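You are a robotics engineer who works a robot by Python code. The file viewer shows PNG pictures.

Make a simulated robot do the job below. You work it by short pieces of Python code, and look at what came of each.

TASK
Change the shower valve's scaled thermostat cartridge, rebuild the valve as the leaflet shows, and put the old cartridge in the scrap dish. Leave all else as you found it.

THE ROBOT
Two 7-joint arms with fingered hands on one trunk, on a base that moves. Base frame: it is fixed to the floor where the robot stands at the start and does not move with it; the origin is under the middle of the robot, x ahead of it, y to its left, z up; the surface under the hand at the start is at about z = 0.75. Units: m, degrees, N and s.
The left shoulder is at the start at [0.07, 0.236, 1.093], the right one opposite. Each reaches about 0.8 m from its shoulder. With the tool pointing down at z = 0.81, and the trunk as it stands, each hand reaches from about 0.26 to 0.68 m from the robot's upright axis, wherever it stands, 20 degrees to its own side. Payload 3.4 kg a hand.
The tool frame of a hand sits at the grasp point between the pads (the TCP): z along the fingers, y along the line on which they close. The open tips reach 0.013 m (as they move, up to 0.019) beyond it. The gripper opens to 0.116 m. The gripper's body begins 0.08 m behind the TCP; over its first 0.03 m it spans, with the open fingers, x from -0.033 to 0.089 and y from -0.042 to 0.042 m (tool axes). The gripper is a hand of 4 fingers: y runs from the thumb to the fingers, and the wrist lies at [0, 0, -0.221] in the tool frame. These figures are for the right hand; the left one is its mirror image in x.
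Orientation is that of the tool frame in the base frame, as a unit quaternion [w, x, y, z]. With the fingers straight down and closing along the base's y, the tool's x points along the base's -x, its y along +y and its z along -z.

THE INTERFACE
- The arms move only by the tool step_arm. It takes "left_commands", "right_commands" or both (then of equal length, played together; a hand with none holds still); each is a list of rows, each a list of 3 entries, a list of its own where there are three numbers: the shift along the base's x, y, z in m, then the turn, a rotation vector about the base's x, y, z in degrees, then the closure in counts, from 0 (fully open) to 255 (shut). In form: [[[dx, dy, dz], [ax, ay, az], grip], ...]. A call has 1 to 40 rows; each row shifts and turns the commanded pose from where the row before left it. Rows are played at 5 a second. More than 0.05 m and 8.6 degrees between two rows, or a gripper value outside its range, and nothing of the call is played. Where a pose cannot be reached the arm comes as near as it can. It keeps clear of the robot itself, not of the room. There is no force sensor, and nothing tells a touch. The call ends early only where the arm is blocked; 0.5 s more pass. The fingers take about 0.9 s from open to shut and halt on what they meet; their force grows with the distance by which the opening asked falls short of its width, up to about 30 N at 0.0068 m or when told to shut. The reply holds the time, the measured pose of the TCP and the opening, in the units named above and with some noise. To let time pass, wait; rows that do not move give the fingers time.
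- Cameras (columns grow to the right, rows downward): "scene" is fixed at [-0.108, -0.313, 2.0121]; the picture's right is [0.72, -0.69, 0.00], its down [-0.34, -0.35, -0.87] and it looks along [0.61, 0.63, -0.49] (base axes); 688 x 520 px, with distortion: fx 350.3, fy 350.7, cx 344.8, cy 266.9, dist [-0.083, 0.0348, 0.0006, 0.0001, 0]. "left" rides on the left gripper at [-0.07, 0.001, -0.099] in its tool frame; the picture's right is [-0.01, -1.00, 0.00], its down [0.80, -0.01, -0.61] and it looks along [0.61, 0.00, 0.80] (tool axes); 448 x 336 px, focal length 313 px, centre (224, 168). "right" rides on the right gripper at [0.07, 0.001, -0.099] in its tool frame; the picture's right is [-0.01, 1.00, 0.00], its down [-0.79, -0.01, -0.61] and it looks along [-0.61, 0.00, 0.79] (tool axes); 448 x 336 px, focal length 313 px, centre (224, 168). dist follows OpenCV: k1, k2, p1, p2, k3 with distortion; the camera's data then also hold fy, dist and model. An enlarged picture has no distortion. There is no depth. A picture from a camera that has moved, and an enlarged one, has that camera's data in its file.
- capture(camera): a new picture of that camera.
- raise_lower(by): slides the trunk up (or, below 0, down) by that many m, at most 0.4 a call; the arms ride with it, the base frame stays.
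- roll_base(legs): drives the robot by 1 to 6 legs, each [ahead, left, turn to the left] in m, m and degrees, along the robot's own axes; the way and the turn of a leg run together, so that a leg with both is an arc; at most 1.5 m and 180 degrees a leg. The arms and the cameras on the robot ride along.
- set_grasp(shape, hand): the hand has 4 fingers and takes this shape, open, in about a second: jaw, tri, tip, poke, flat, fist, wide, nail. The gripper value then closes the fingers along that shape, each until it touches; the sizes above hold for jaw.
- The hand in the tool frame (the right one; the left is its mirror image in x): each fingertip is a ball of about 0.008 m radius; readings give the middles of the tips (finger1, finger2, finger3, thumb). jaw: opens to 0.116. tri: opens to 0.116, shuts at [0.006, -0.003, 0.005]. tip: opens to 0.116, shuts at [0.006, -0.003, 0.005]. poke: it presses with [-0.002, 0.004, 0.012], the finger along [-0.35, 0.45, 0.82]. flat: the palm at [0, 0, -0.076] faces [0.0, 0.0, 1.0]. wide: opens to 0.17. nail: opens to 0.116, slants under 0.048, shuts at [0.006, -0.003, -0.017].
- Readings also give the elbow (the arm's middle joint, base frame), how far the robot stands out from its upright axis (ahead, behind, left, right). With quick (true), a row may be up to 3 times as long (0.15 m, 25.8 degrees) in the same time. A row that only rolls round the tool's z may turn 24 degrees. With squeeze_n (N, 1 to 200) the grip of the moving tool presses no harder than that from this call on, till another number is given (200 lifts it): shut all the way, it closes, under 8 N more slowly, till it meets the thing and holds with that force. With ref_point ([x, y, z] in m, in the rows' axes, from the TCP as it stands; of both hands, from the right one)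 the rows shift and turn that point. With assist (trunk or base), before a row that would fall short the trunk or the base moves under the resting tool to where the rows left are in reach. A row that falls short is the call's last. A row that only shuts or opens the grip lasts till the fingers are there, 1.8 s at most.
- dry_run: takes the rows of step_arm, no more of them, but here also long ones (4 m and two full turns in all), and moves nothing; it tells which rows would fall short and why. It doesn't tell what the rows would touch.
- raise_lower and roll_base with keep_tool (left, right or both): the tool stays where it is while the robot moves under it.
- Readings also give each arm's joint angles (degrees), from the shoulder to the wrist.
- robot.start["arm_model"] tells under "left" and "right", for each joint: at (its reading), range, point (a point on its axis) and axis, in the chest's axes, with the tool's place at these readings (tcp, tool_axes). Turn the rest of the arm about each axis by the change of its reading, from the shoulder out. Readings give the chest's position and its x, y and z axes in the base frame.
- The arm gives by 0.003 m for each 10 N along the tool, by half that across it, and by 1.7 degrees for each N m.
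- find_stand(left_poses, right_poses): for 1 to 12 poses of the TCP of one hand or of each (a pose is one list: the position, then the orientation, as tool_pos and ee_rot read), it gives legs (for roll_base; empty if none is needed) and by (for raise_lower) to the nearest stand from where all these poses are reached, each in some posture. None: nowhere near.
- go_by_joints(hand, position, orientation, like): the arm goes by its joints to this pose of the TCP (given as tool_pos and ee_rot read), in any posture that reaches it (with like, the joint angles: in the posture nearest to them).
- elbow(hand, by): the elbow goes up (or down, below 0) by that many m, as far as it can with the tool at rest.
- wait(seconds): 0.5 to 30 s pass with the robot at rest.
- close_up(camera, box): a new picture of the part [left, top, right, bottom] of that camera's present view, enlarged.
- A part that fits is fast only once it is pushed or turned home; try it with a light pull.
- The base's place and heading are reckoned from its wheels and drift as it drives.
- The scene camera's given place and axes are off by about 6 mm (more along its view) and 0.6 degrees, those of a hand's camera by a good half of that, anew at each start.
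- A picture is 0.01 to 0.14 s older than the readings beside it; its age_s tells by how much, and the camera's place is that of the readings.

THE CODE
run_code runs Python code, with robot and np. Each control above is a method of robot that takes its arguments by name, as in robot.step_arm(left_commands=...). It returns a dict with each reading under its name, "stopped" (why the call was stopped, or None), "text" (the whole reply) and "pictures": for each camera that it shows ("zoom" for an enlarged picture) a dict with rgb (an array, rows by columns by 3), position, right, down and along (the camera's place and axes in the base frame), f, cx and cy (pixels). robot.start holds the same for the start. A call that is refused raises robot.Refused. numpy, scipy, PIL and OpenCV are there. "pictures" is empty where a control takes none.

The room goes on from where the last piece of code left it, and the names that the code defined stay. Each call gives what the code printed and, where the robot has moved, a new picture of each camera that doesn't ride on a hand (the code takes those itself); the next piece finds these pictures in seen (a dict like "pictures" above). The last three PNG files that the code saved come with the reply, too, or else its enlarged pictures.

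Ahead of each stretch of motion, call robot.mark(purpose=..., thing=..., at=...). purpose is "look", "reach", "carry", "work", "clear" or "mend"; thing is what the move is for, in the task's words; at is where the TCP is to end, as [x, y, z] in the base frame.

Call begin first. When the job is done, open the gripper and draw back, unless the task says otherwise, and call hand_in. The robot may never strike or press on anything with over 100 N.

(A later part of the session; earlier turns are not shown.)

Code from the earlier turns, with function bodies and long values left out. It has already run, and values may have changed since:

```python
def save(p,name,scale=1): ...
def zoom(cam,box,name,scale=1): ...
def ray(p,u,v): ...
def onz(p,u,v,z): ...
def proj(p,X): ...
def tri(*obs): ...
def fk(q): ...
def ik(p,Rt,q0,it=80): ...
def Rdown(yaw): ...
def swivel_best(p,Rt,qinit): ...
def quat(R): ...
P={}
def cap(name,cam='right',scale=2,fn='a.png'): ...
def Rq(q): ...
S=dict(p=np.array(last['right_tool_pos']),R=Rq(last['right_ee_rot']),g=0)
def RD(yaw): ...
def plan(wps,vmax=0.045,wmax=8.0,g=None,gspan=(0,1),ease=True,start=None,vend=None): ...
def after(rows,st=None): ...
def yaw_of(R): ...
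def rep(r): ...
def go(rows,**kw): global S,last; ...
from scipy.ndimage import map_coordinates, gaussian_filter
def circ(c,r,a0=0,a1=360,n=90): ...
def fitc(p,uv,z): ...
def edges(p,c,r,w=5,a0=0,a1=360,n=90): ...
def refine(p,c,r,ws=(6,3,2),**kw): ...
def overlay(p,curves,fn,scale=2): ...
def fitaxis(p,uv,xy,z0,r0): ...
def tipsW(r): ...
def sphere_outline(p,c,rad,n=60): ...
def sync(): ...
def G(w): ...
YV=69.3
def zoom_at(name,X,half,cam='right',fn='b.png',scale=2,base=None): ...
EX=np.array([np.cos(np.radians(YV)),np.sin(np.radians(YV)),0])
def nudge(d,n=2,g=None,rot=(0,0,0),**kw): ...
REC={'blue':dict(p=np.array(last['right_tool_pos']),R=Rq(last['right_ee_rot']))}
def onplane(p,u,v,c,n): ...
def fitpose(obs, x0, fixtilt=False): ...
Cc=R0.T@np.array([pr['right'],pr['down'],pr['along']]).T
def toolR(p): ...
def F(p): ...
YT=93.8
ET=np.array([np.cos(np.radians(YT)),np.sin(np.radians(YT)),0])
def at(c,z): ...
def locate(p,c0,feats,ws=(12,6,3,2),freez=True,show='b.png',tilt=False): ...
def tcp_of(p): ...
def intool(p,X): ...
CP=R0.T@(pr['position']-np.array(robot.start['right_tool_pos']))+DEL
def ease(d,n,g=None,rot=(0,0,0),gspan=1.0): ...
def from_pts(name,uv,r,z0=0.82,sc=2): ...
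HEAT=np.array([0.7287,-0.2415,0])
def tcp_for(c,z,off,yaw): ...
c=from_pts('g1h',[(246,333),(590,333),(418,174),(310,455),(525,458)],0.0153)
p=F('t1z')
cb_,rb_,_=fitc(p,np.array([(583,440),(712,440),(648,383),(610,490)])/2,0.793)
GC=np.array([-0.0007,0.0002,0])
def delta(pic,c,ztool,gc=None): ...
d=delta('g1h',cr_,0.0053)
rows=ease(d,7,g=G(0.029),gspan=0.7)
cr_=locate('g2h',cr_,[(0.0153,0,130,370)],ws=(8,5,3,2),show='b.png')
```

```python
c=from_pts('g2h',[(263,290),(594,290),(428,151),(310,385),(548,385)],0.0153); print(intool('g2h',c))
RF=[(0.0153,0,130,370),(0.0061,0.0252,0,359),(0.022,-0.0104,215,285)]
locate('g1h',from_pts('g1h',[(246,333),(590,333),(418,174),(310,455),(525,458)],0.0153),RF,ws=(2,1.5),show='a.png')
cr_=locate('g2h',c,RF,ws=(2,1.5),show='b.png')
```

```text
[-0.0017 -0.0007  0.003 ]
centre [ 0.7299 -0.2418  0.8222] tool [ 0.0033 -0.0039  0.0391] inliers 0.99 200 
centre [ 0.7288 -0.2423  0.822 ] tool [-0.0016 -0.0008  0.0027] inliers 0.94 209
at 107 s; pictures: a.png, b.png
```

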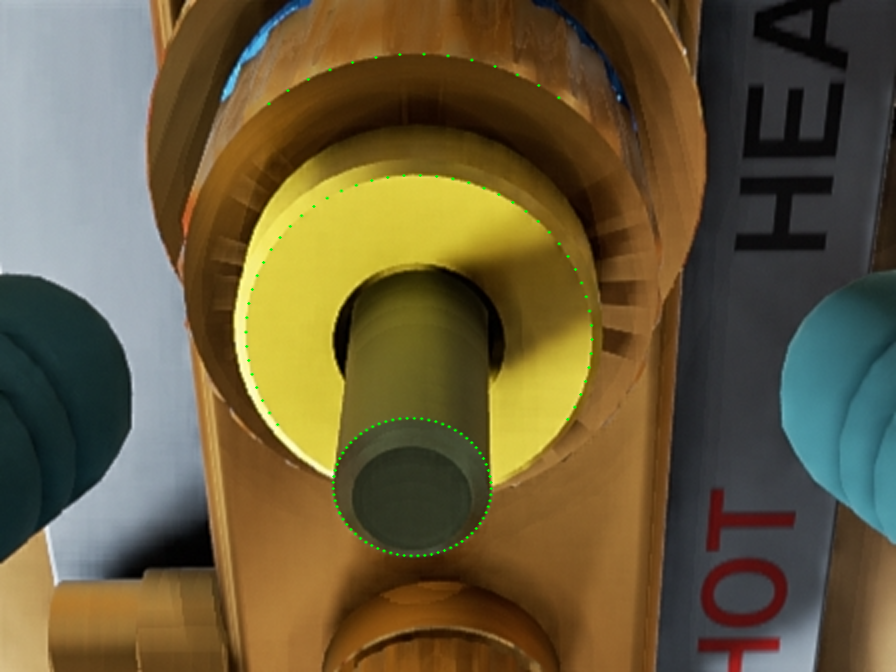

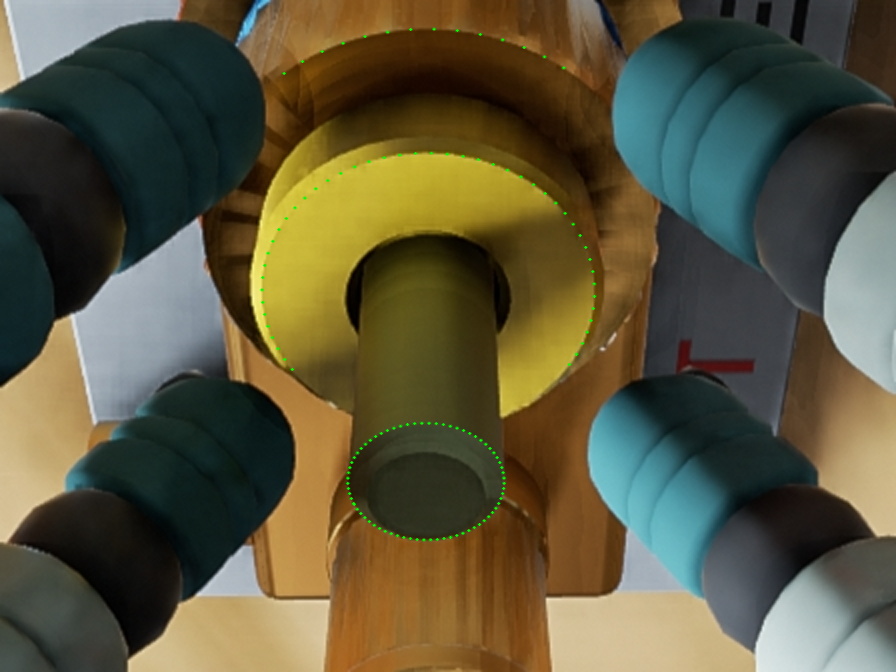

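```python
d=delta('g2h',cr_,0.0034); print(d)
sync()
gr=G(0.003)
go([[list(d),[0,0,0],S['g']],[[0,0,0],[0,0,0],gr],[[0,0,0],[0,0,0],gr]],squeeze_n=12)
zoom_at('g3h',at(HEAT,0.825),100,fn=None)
cr_=locate('g3h',cr_,[(0.0153,0,225,275),(0.0061,0.0252,0,359),(0.022,-0.0104,225,275)],ws=(6,3,2),show='b.png')
cap('g3',fn='a.png')
```

```text
[0.0012 0.0005 0.0008]
t 109.3 stopped None pos [ 0.7291 -0.2424  0.8308] cmd [ 0.7294 -0.2404  0.8282] err mm [-0.3 -2.   2.6] yaw 69.4 rot err [ 0.32 -0.06  0.08] w 0.0063 
  q [83.0, 129.9, -97.2, 87.4, -84.5, 77.7, 28.6] elbow [0.4333, -0.2561, 1.1164] chest [0.1196, 0.0967, 1.1] 
  tips [[0.019, 0.0062, 0.002], [-0.0191, 0.0062, 0.0019], [-0.0194, -0.0071, 0.0012], [0.0194, -0.005, 0.0039]]
centre [ 0.7292 -0.2413  0.8214] tool [-0.0014 -0.0012  0.0066] inliers 0.53 60
at 109 s; pictures: scene, b.png, a.png
```

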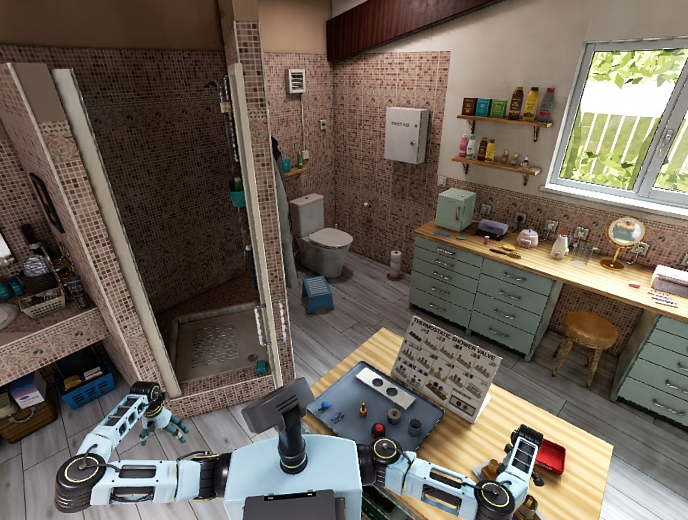

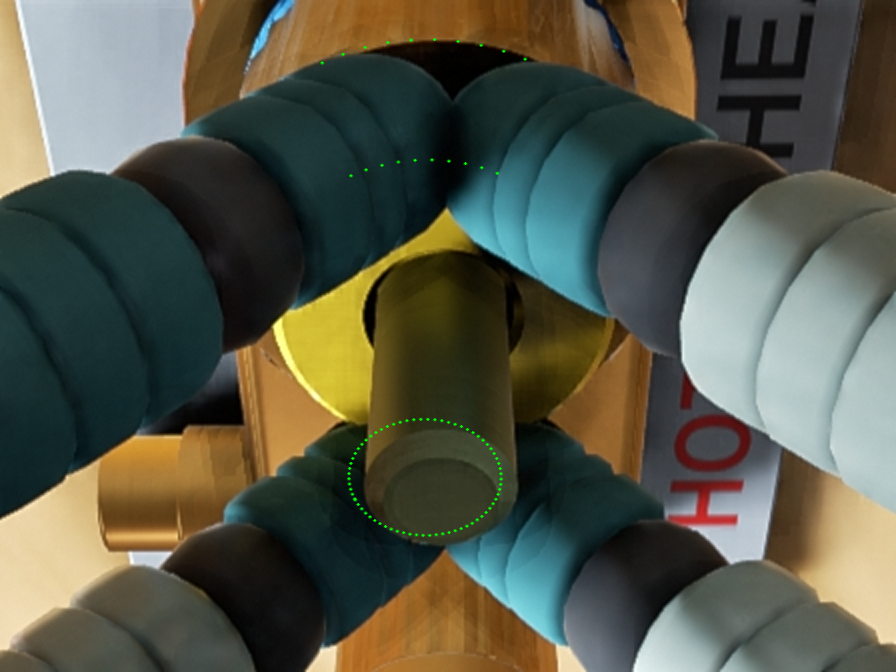

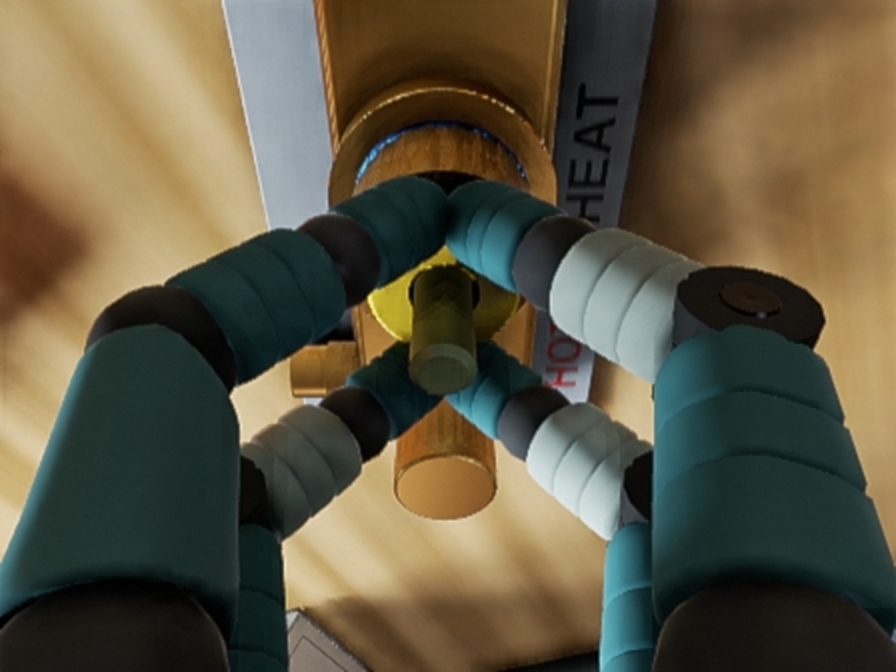

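```python
robot.mark(purpose='work',thing='yellow stop ring',at=list(at(HEAT,0.875)))
sync()
go([[[0,0,d],[0,0,0],gr] for d in (0.001,0.002,0.004,0.006,0.008,0.01,0.009,0.005)])
cap('g4',fn='a.png'); zoom_at('g4h',at(HEAT,0.868),100,fn='b.png')
```

```text
t 111.5 stopped None pos [ 0.73   -0.2421  0.8736] cmd [ 0.7291 -0.2424  0.8758] err mm [ 0.9  0.3 -2.2] yaw 69.4 rot err [0.44 0.17 0.08] w 0.0048 
  q [80.0, 131.0, -89.3, 87.8, -82.8, 83.4, 28.4] elbow [0.4249, -0.2582, 1.1271] chest [0.1208, 0.0978, 1.0987] 
  tips [[0.0198, 0.0071, 0.0038], [-0.0196, 0.0077, 0.0036], [-0.0191, -0.0068, 0.0029], [0.0194, -0.005, 0.0039]]
at 112 s; pictures: scene, a.png, b.png
```

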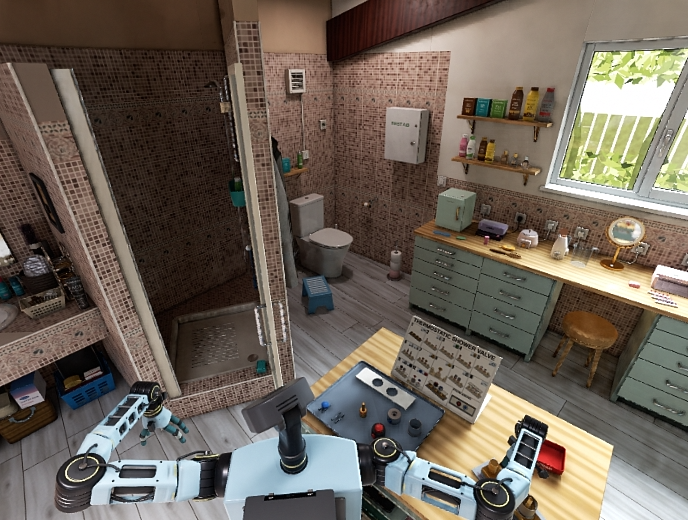

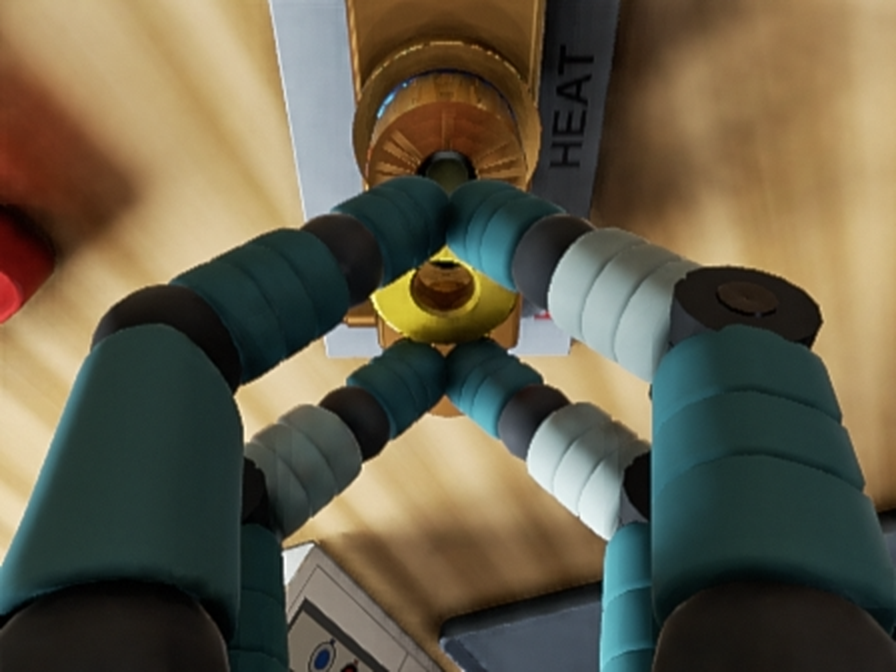

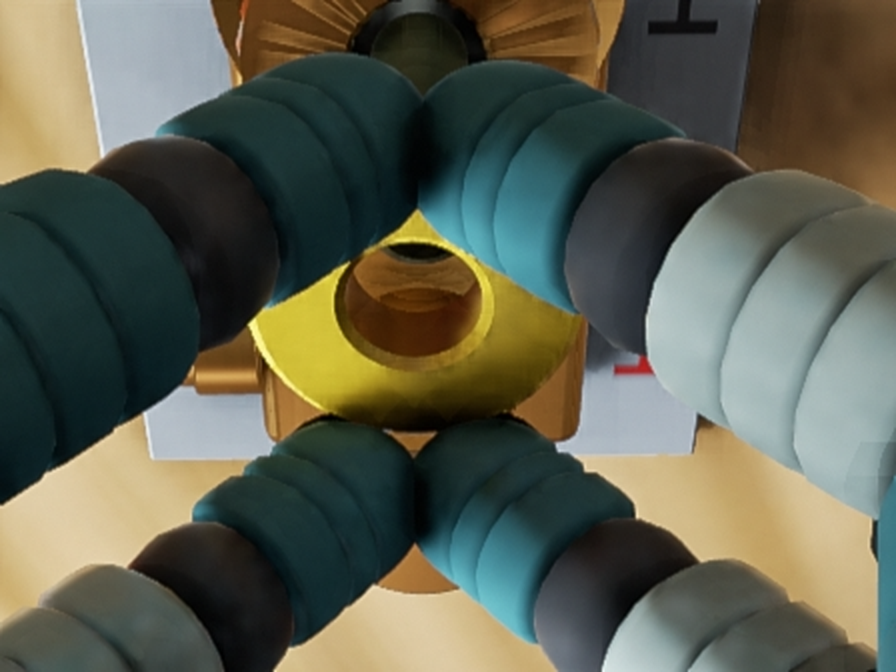

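```python
c=from_pts('g4h',[(332,303),(496,303),(413,237),(413,370)],0.0075,z0=0.865); print(intool('g4h',c))
B=np.array([0.5225,0.3825,0])
robot.mark(purpose='carry',thing='yellow stop ring',at=list(at(B,0.781)))
sync()
go(plan([(at(HEAT,0.89)+0.04*EX,RD(71)),([0.675,0.02,0.895],RD(80)),([0.55,0.28,0.875],RD(90)),(at(B,0.83)+[0,-0.005,0],RD(YT)),(at(B,0.797),RD(YT))],vmax=0.042))
cap('g5',fn='a.png'); zoom_at('g5h',at(B,0.778),100,fn='b.png')
P['v_nut']=zoom('scene',[484,460,540,502],'c.png',1.6)
```

```text
[-0.0003  0.0004  0.005 ]
t 116.8 stopped None pos [0.5212 0.3829 0.7966] cmd [0.5225 0.3825 0.797 ] err mm [-1.3  0.4 -0.4] yaw 93.8 rot err [0.07 0.25 0.01] w 0.003 
  q [71.8, 38.3, -82.4, 98.0, -104.5, 87.9, 106.7] elbow [0.6038, 0.0864, 1.0369] chest [0.1195, 0.1005, 1.1047] 
  tips [[0.0193, 0.0091, 0.0049], [-0.0191, 0.0093, 0.0043], [-0.0194, -0.0086, 0.0035], [0.0196, -0.0086, 0.005]]
at 117 s; pictures: scene, a.png, b.png, c.png
```

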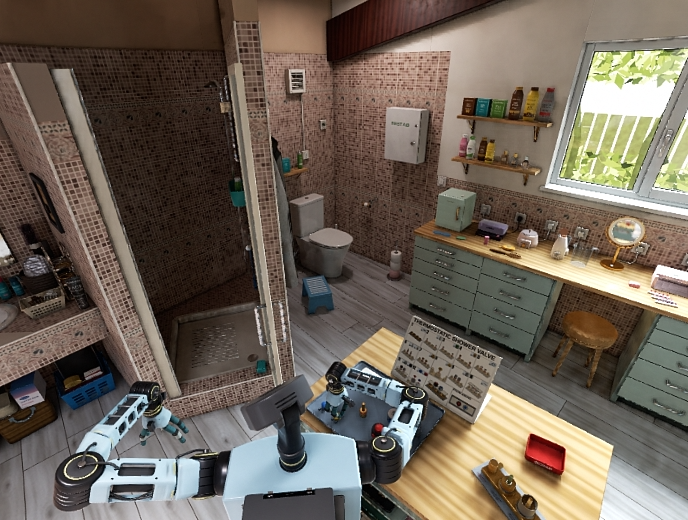

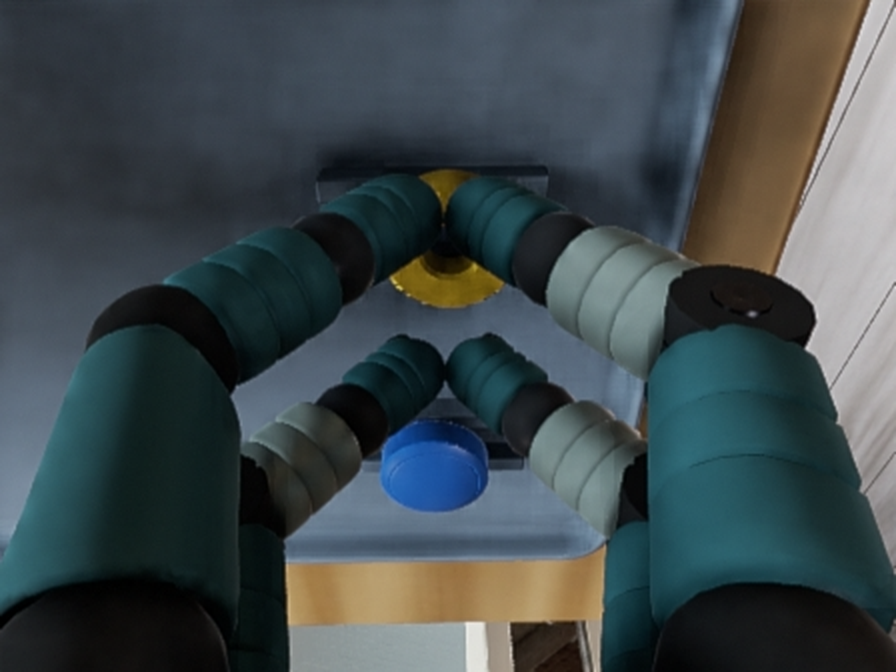

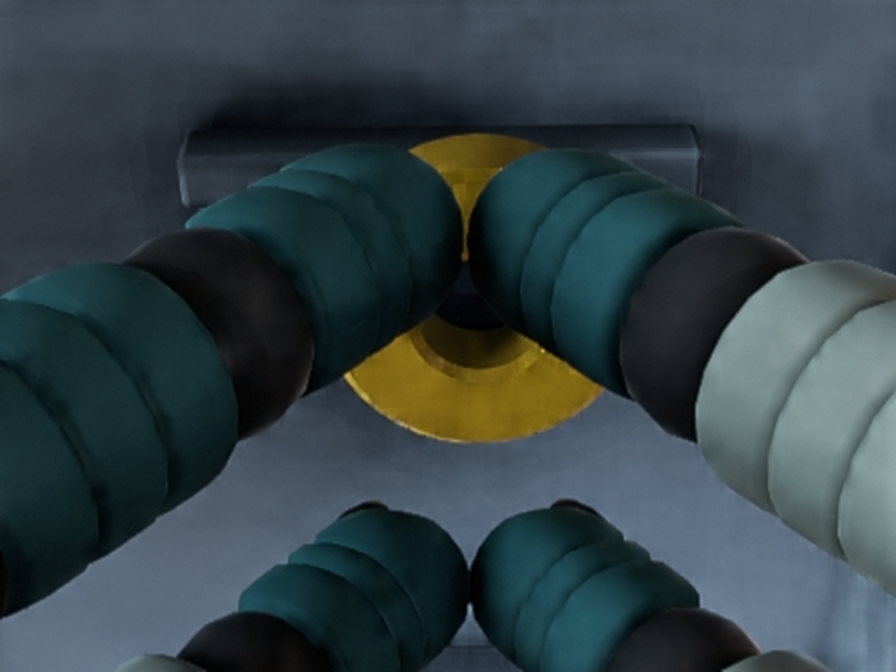

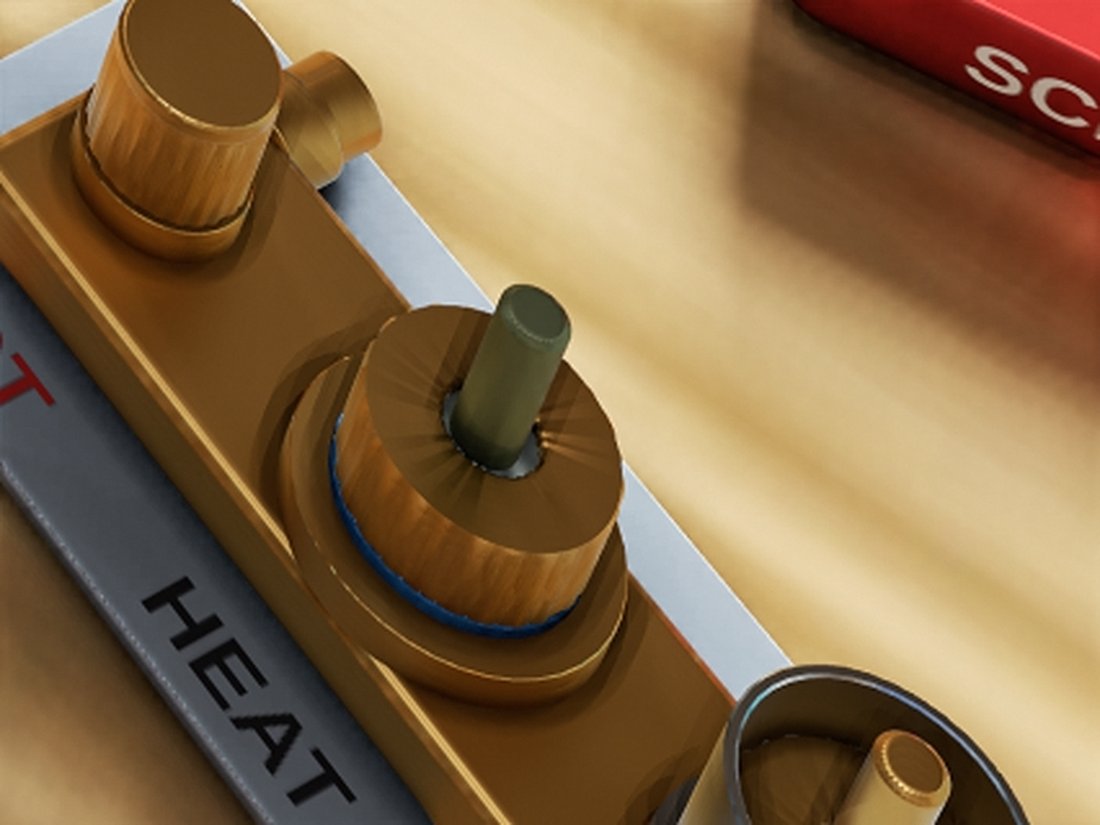

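```python
c=from_pts('g5h',[(343,372),(380,415),(430,438),(480,443),(540,433),(580,412),(603,388),(470,165)],0.0163,z0=0.772); print(c,intool('g5h',c))
q=[onz(F('g5h'),u/2,v/2,0.763) for u,v in [(179,157),(699,152),(697,200),(184,205)]]; print(np.mean(q,0)+0.0101*ET,np.linalg.norm(q[0]-q[1]))
zoom_at('g5s',at(B,0.77)+[0.012,0.01,0],18,cam='scene',fn='c.png',scale=1.4)
overlay(F('g5h'),[circ(c,0.0163),circ(c+[0,0,0.001],0.0075),circ(c-[0,0,0.009],0.0163,220,330,30)],'b.png')
```

```text
[0.5181 0.3839 0.7722] [-0.0012  0.0015  0.0225]
[0.522  0.3835 0.763 ] 0.05339126853548806
at 117 s; pictures: c.png, b.png
```

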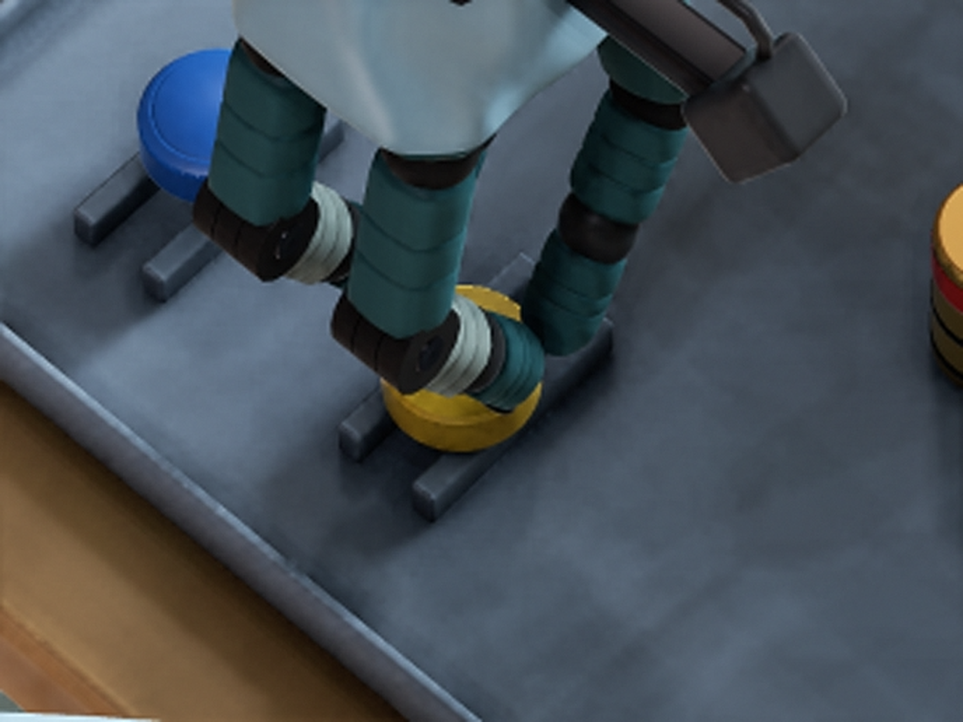

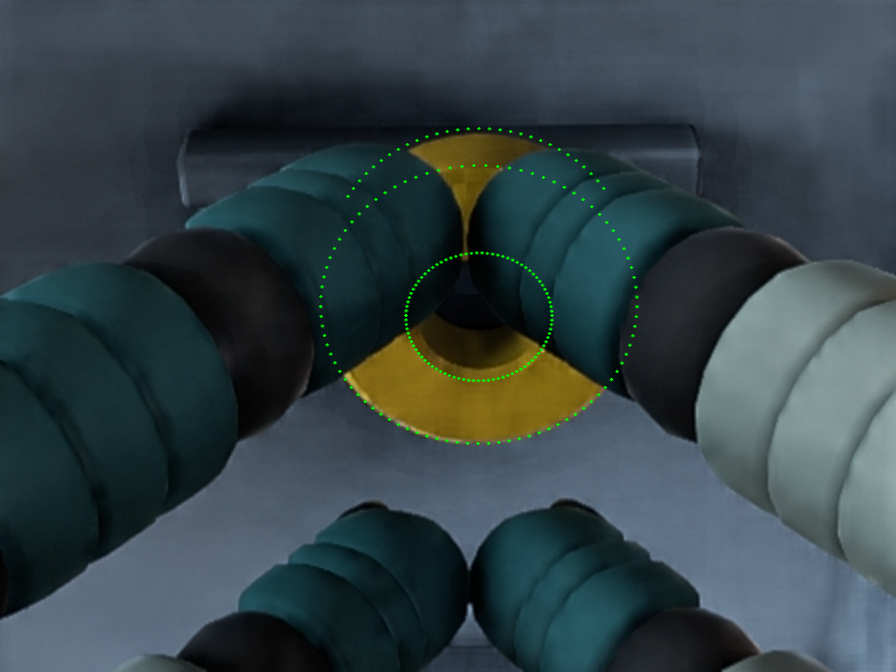

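```python
REC['ring_rest']=c.copy()
def toolray(u,v):
    d=Cc@np.array([(u-224)/313.2,(v-168)/313.2,1]); return CP,d
for nm,(u,v) in dict(w30=(828,313),w28=(814,311),w5=(745,298),w61=(880,322),w46=(858,318),disc_in=(748,320),disc_top=(800,280)).items():
    o,d=toolray(u/2,v/2)
    print(nm,[o+d*(x-o[0])/d[0] for x in (0.028,0.031)])
p=P['v_nut']
c0,r0,_=fitc(p,np.array([(366,385),(440,305),(622,480),(548,552),(420,480)])/1.6,0.812); print(c0,r0)
print('nut foot',fitaxis(p,np.array([(337,440),(360,520),(420,590),(490,625),(560,615)])/1.6,c0,0.79,0.022))
print('oring foot',fitaxis(p,np.array([(330,460),(355,535),(420,608),(495,639),(560,627)])/1.6,c0,0.79,0.022))
print('boss top',fitaxis(p,np.array([(290,440),(310,540),(400,640),(500,679),(590,660),(627,570)])/1.6,c0,0.785,0.029))
```

```text
w30 [array([ 0.028 ,  0.0461, -0.0443]), array([ 0.031 ,  0.0431, -0.0485])]
w28 [array([ 0.028 ,  0.0447, -0.0439]), array([ 0.031 ,  0.0417, -0.0481])]
w5 [array([ 0.028 ,  0.0376, -0.041 ]), array([ 0.031 ,  0.0351, -0.0455])]
w61 [array([ 0.028 ,  0.0512, -0.0462]), array([ 0.031 ,  0.0478, -0.0502])]
w46 [array([ 0.028 ,  0.0491, -0.0454]), array([ 0.031 ,  0.0458, -0.0495])]
disc_in [array([ 0.028 ,  0.0362, -0.0456]), array([ 0.031 ,  0.0338, -0.0497])]
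disc_top [array([ 0.028 ,  0.0461, -0.037 ]), array([ 0.031 ,  0.043 , -0.0418])]
[ 0.7471 -0.2351  0.812 ] 0.021597444225949693
nut foot (array([0.7878, 0.0222]), array([ 0.01, -0.63, -0.03,  0.54,  0.11]))
oring foot (array([0.784 , 0.0226]), array([-0.05, -0.58,  0.16,  0.3 ,  0.17]))
boss top (array([0.7816, 0.0291]), array([ 0.17,  0.49,  0.16, -0.47, -0.43,  0.07]))
at 117 s; pictures: none, as the robot has not moved
```

```python
robot.mark(purpose='reach',thing='nut on HEAT',at=list(at(HEAT,0.810)))
r=robot.set_grasp(shape='jaw',hand='right'); last=r; S['g']=0
sync()
go(plan([(at(B,0.84),RD(YT)),([0.565,0.28,0.885],RD(90)),([0.685,0.02,0.895],RD(80)),(at(HEAT,0.885)+0.04*EX,RD(70)),(at(HEAT,0.852),RD(YV))],g=G(0.048),gspan=(0.3,0.8)))
cap('n1',fn='a.png'); zoom_at('n1h',at(HEAT,0.815),80,fn='b.png')
```

```text
t 122.7 stopped None pos [ 0.7279 -0.2411  0.8518] cmd [ 0.7287 -0.2415  0.852 ] err mm [-0.8  0.4 -0.2] yaw 69.4 rot err [0.09 0.07 0.08] w 0.0484 
  q [77.3, 130.9, -91.5, 88.5, -81.1, 79.2, 28.7] elbow [0.428, -0.255, 1.1286] chest [0.1196, 0.0972, 1.0928] 
  tips [[0.0193, 0.0318, 0.005], [-0.0193, 0.032, 0.0039], [-0.019, -0.0318, 0.0038], [0.0194, -0.0319, 0.0052]]
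at 123 s; pictures: scene, a.png, b.png
```

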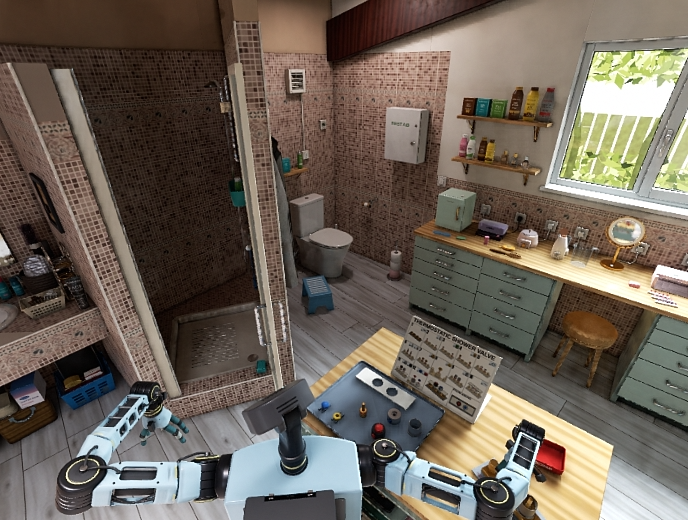

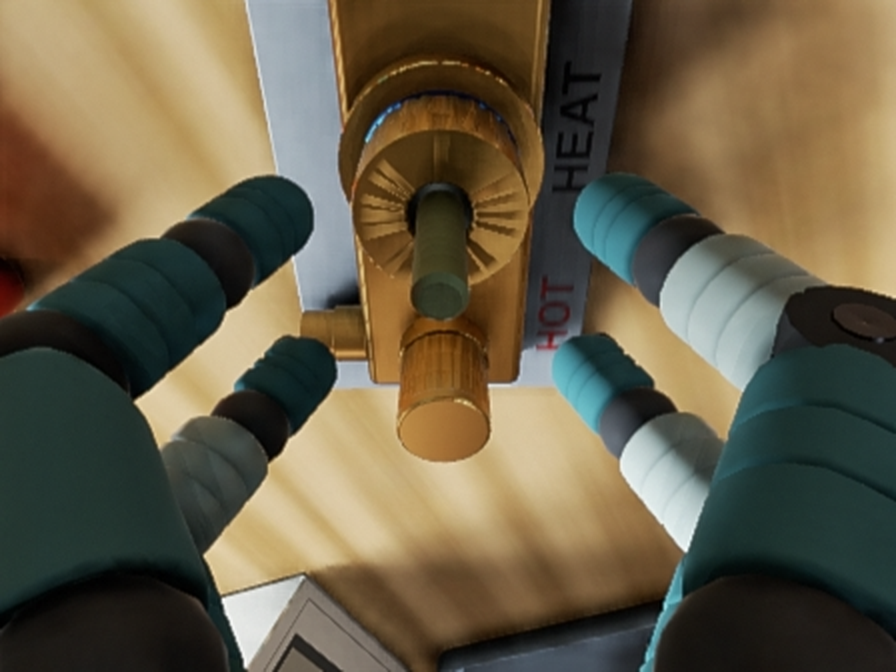

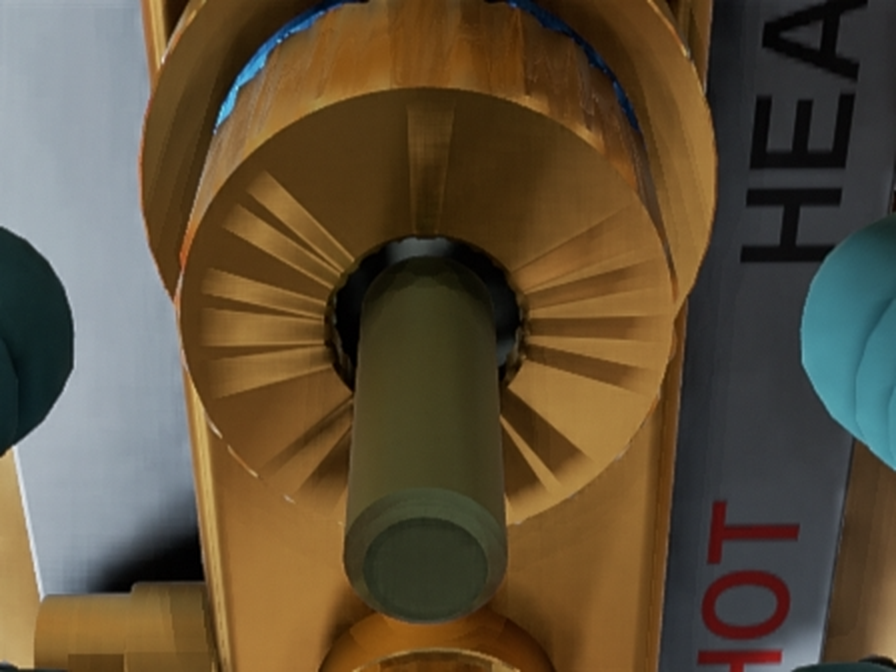

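```python
c=from_pts('n1h',[(181,320),(676,320),(428,87),(290,500),(570,500)],0.022)
NF=[(0.022,0,95,405)]
cn=locate('n1h',c,NF,ws=(2,1.5),show=None)
REC['nut0']=cn.copy()
d=delta('n1h',cn,-0.0025); print(d)
sync()
go(ease(d,8,g=G(0.042)))
zoom_at('n2h',at(HEAT,0.815),110,fn=None)
cn=locate('n2h',cn,[(0.022,0,130,370),(0.0061,0.0356,0,359)],ws=(10,6,3,2),show='b.png')
```

```text
centre [ 0.7292 -0.2409  0.8136] tool [-0.0005 -0.0008  0.0384] inliers 1.0 96 
[ 0.0008 -0.0004 -0.0409]
t 124.6 stopped None pos [ 0.7292 -0.242   0.8126] cmd [ 0.7287 -0.2415  0.8109] err mm [ 0.5 -0.5  1.7] yaw 69.4 rot err [ 0.16 -0.03  0.08] w 0.0418 
  q [81.5, 128.6, -100.1, 86.7, -83.3, 73.7, 28.6] elbow [0.4396, -0.2526, 1.1165] chest [0.1207, 0.0968, 1.1003] 
  tips [[0.0185, 0.0289, 0.0042], [-0.0193, 0.0291, 0.0045], [-0.0189, -0.0287, 0.0056], [0.0184, -0.0289, 0.0047]]
centre [ 0.7284 -0.2438  0.8172] tool [ 0.0011 -0.0007 -0.0065] inliers 0.51 97
at 125 s; pictures: scene, b.png
```

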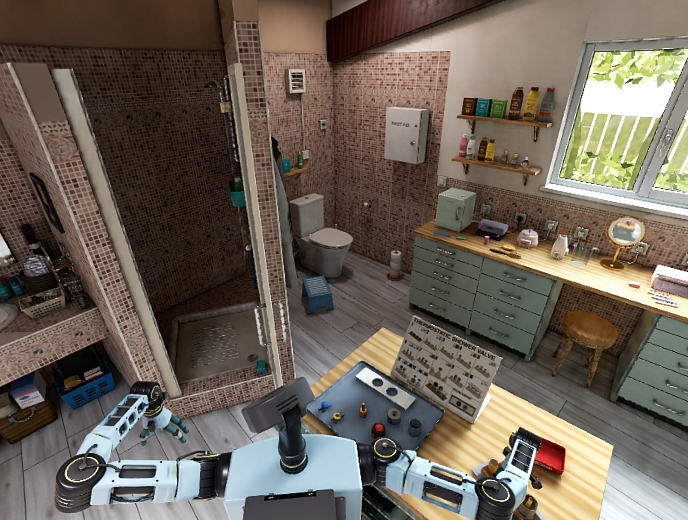

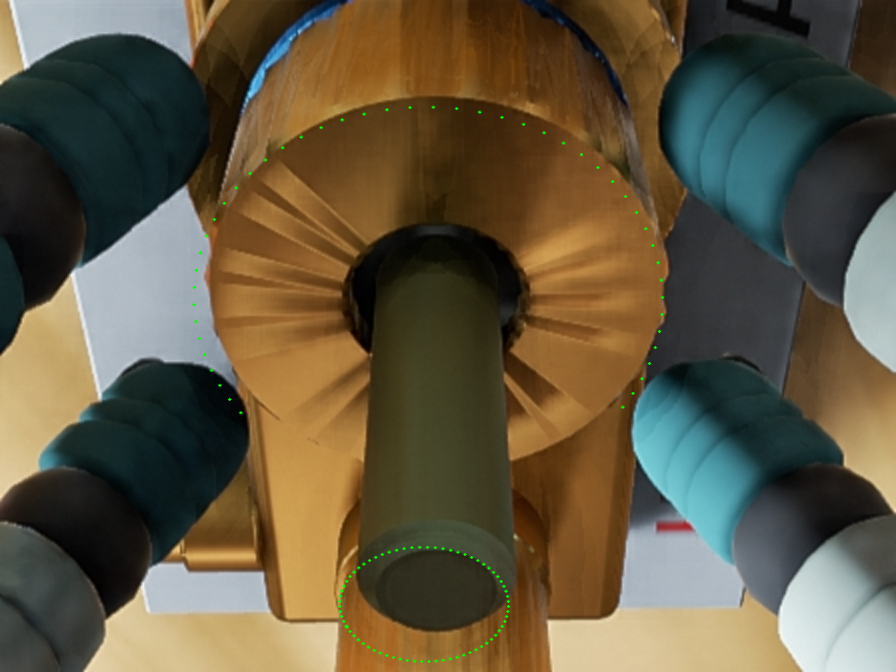

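```python
def search(p,c0,feats,rng=0.004,step=0.0004,rz=None):
    p=F(p); im=np.sqrt(gaussian_filter(p['rgb'].astype(float),(1.0,1.0,0))+10)
    gy,gx=np.gradient(im,axis=(0,1))
    L=[];NN=[]
    for r,dz,a0,a1 in feats:
        n=max(8,int(abs(a1-a0)/6)); l=circ([0,0,dz],r,a0,a1,n); U=proj(p,c0+l); T=np.gradient(U,axis=0); N=np.c_[T[:,1],-T[:,0]]; N/=np.linalg.norm(N,axis=1)[:,None]
        L.append(l); NN.append(N)
    L=np.vstack(L); NN=np.vstack(NN)
    view=np.array(c0)-p['position']; view/=np.linalg.norm(view); a=np.array(p['right']); a=a-view*(a@view); a/=np.linalg.norm(a); b=np.cross(view,a)
    g=np.arange(-rng,rng+1e-9,step); rz=rz or rng*1.5; gz=np.arange(-rz,rz+1e-9,step*3)
    D=np.array([i*a+j*b+k*view for i in g for j in g for k in gz])
    U=proj(p,(np.array(c0)+D)[:,None,:]+L[None])-0.5
    H,W=im.shape[:2]; ok=(U[...,0]>1)&(U[...,0]<W-2)&(U[...,1]>1)&(U[...,1]<H-2)
    iu=np.clip(np.round(U[...,0]).astype(int),0,W-1); iv=np.clip(np.round(U[...,1]).astype(int),0,H-1)
    e=np.linalg.norm(gx[iv,iu]*NN[None,:,0,None]+gy[iv,iu]*NN[None,:,1,None],axis=2)
    sc=(np.sqrt(np.minimum(e,0.6))*ok).mean(1)
    return np.array(c0)+D[sc.argmax()]
def find(p,c0,feats,rng=0.004,show='b.png',**kw):
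    c=search(p,np.array(c0,float),feats,rng); c=search(p,c,feats,0.001,0.00015,rz=0.003)
    return locate(p,c,feats,ws=(2,1.5),show=show,**kw)
cn=find('n2h',REC['nut0'],[(0.022,0,95,405)])
```

```text
centre [ 0.728  -0.2426  0.8131] tool [ 0.0001 -0.     -0.0024] inliers 0.9 83
at 125 s; pictures: b.png
```

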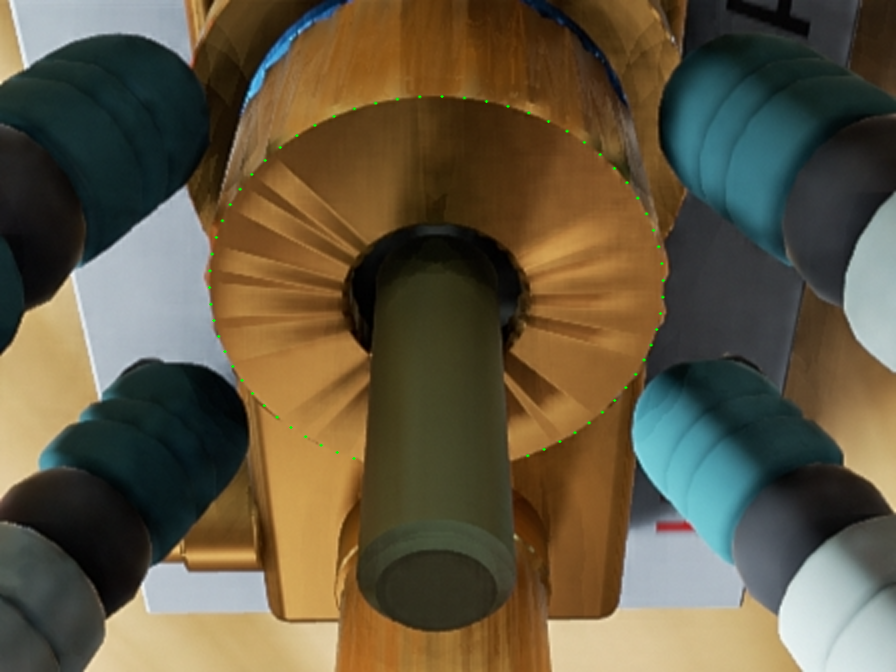

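```python
robot.mark(purpose='work',thing='nut on HEAT',at=list(at(HEAT,0.815)))
gn=G(0.018)
sync()
go([[[0,0,0],[0,0,0],gn]],squeeze_n=30)
cap('n3',fn=None); zoom_at('n3h',at(HEAT,0.815),110,fn=None)
NG=[(0.022,0,220,280),(0.022,0,140,185),(0.022,0,315,360),(0.022,0,20,55),(0.022,0,85,120)]
cn=find('n3h',cn,NG,show='a.png')
go([[[0,0,0.002],[0,0,0],gn]]*2)
cap('n4',fn='c.png'); zoom_at('n4h',at(HEAT,0.815),110,fn=None)
cn=find('n4h',cn,NG,show='b.png')
```

```text
t 125.8 stopped None pos [ 0.7301 -0.2421  0.8112] cmd [ 0.7292 -0.242   0.8126] err mm [ 0.9 -0.1 -1.4] yaw 69.4 rot err [0.19 0.13 0.08] w 0.0277 
  q [81.5, 128.6, -100.3, 86.6, -83.2, 73.6, 28.5] elbow [0.4396, -0.2526, 1.1165] chest [0.1209, 0.0963, 1.1003] 
  tips [[0.019, 0.0203, 0.0046], [-0.0189, 0.0176, 0.0031], [-0.0182, -0.0174, 0.0037], [0.0192, -0.0203, 0.0029]]
centre [ 0.729  -0.2406  0.8154] tool [-0.0007  0.0003 -0.0041] inliers 0.92 49 
t 126.6 stopped None pos [ 0.7303 -0.2422  0.8114] cmd [ 0.7292 -0.242   0.8166] err mm [ 1.1 -0.2 -5.2] yaw 69.5 rot err [0.38 0.26 0.18] w 0.0277 
  q [81.4, 128.7, -100.1, 86.6, -83.1, 73.8, 28.4] elbow [0.4328, -0.2549, 1.1186] chest [0.1215, 0.0962, 1.0992] 
  tips [[0.019, 0.0203, 0.0046], [-0.0189, 0.0176, 0.0031], [-0.0182, -0.0174, 0.0037], [0.0191, -0.0189, 0.0035]]
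centre [ 0.7284 -0.2414  0.8148] tool [-0.0006  0.0006 -0.004 ] inliers 0.85 47
at 127 s; pictures: scene, a.png, c.png, b.png
```

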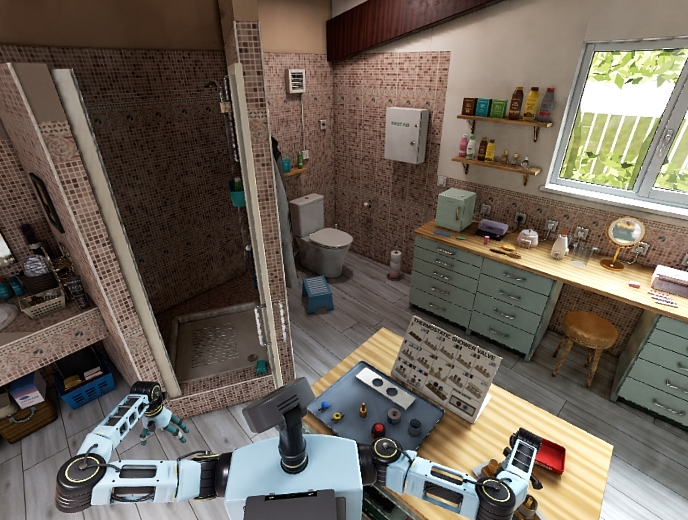

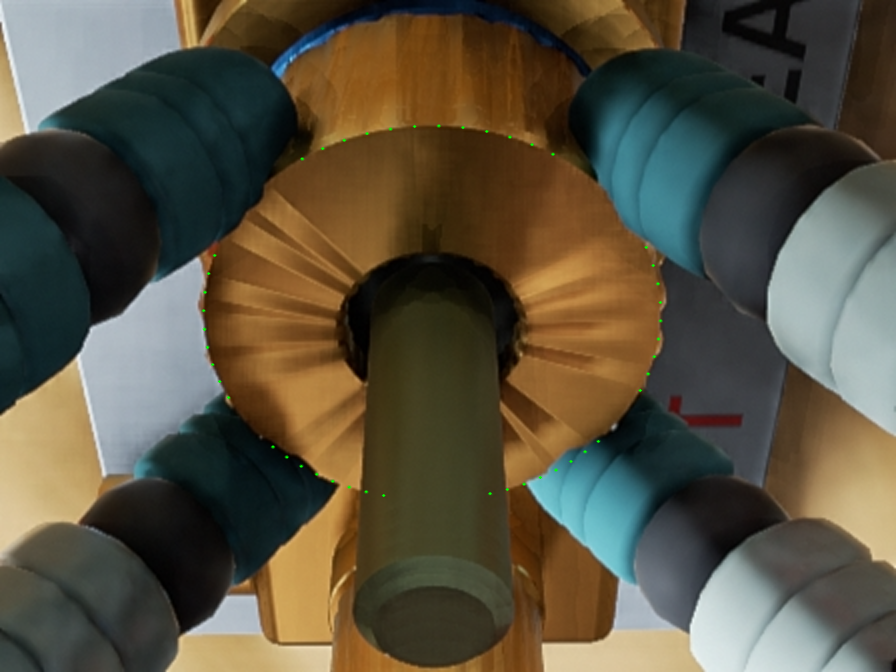

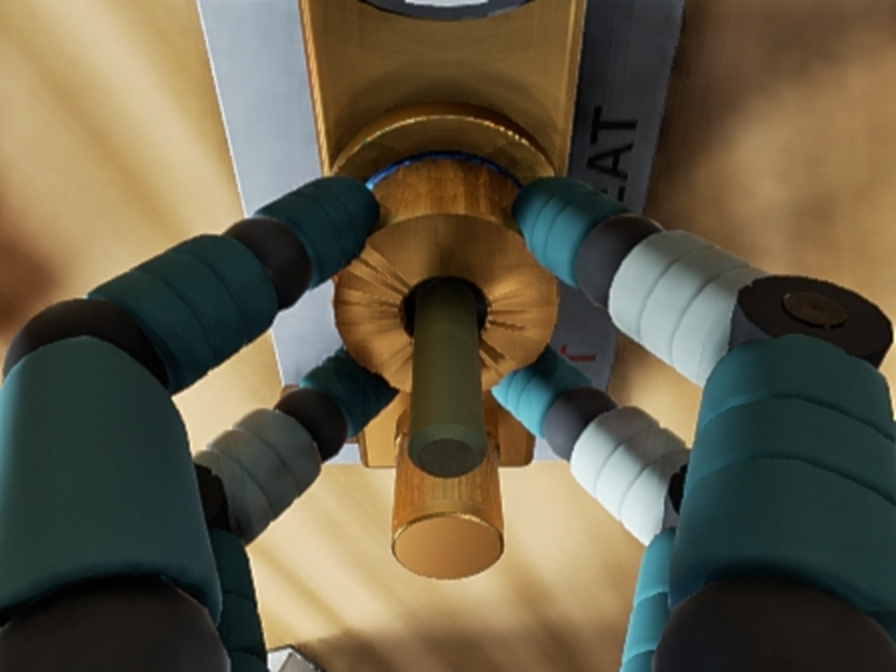

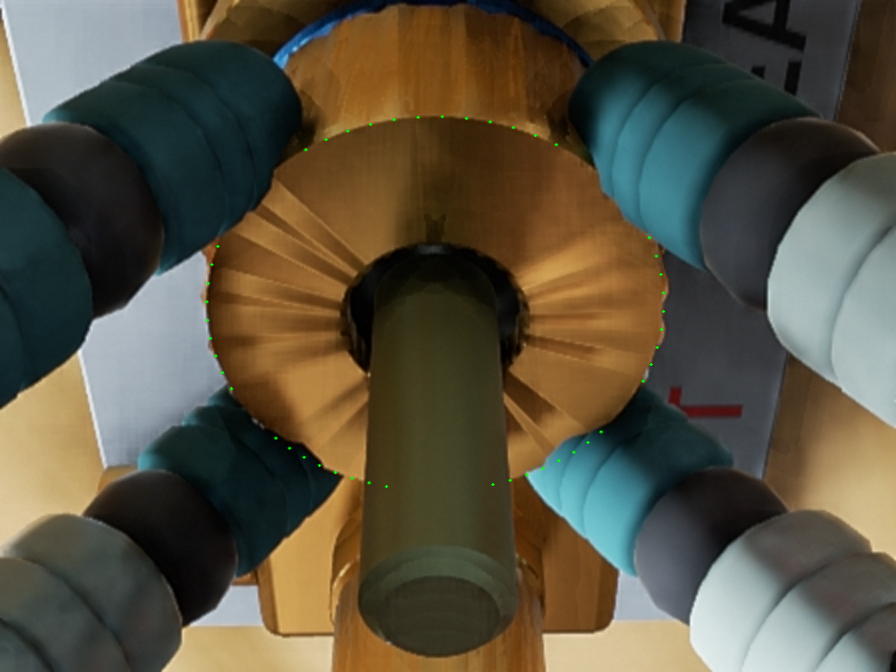

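```python
def turn(deg,dz=0,rate=15,g=None):
    n=max(2,int(np.ceil(abs(deg)/rate))+1); w=np.ones(n); w[0]=w[-1]=0.5; w/=w.sum(); g=S['g'] if g is None else g
    return [[[0,0,float(dz*a)],[0,0,float(deg*a)],float(g)] for a in w]
rows=turn(45,-0.002,rate=10)
go(rows)
cap('n5',fn='a.png'); zoom_at('n5h',at(HEAT,0.815),110,fn=None)
def NGy(y): return [(r,dz,a0+y-69.3,a1+y-69.3) for r,dz,a0,a1 in NG]
cn=find('n5h',cn,NGy(yaw_of(S['R'])),show='b.png')
zoom('scene',[468,445,568,520],'c.png',1.6)
```

```text
t 128.4 stopped None pos [ 0.7294 -0.2414  0.8111] cmd [ 0.7292 -0.242   0.8146] err mm [ 0.2  0.6 -3.5] yaw 114.1 rot err [ 0.09  0.35 -0.22] w 0.0271 
  q [82.6, 128.8, -100.5, 86.8, -84.2, 74.4, -15.9] elbow [0.4356, -0.2549, 1.113] chest [0.1193, 0.0977, 1.0998] 
  tips [[0.019, 0.0203, 0.0046], [-0.0189, 0.0176, 0.0031], [-0.0182, -0.0174, 0.0037], [0.0201, -0.0191, 0.0029]]
centre [ 0.728  -0.2423  0.8149] tool [-0.0007  0.0007 -0.0041] inliers 0.92 53
at 128 s; pictures: scene, a.png, b.png, c.png
```

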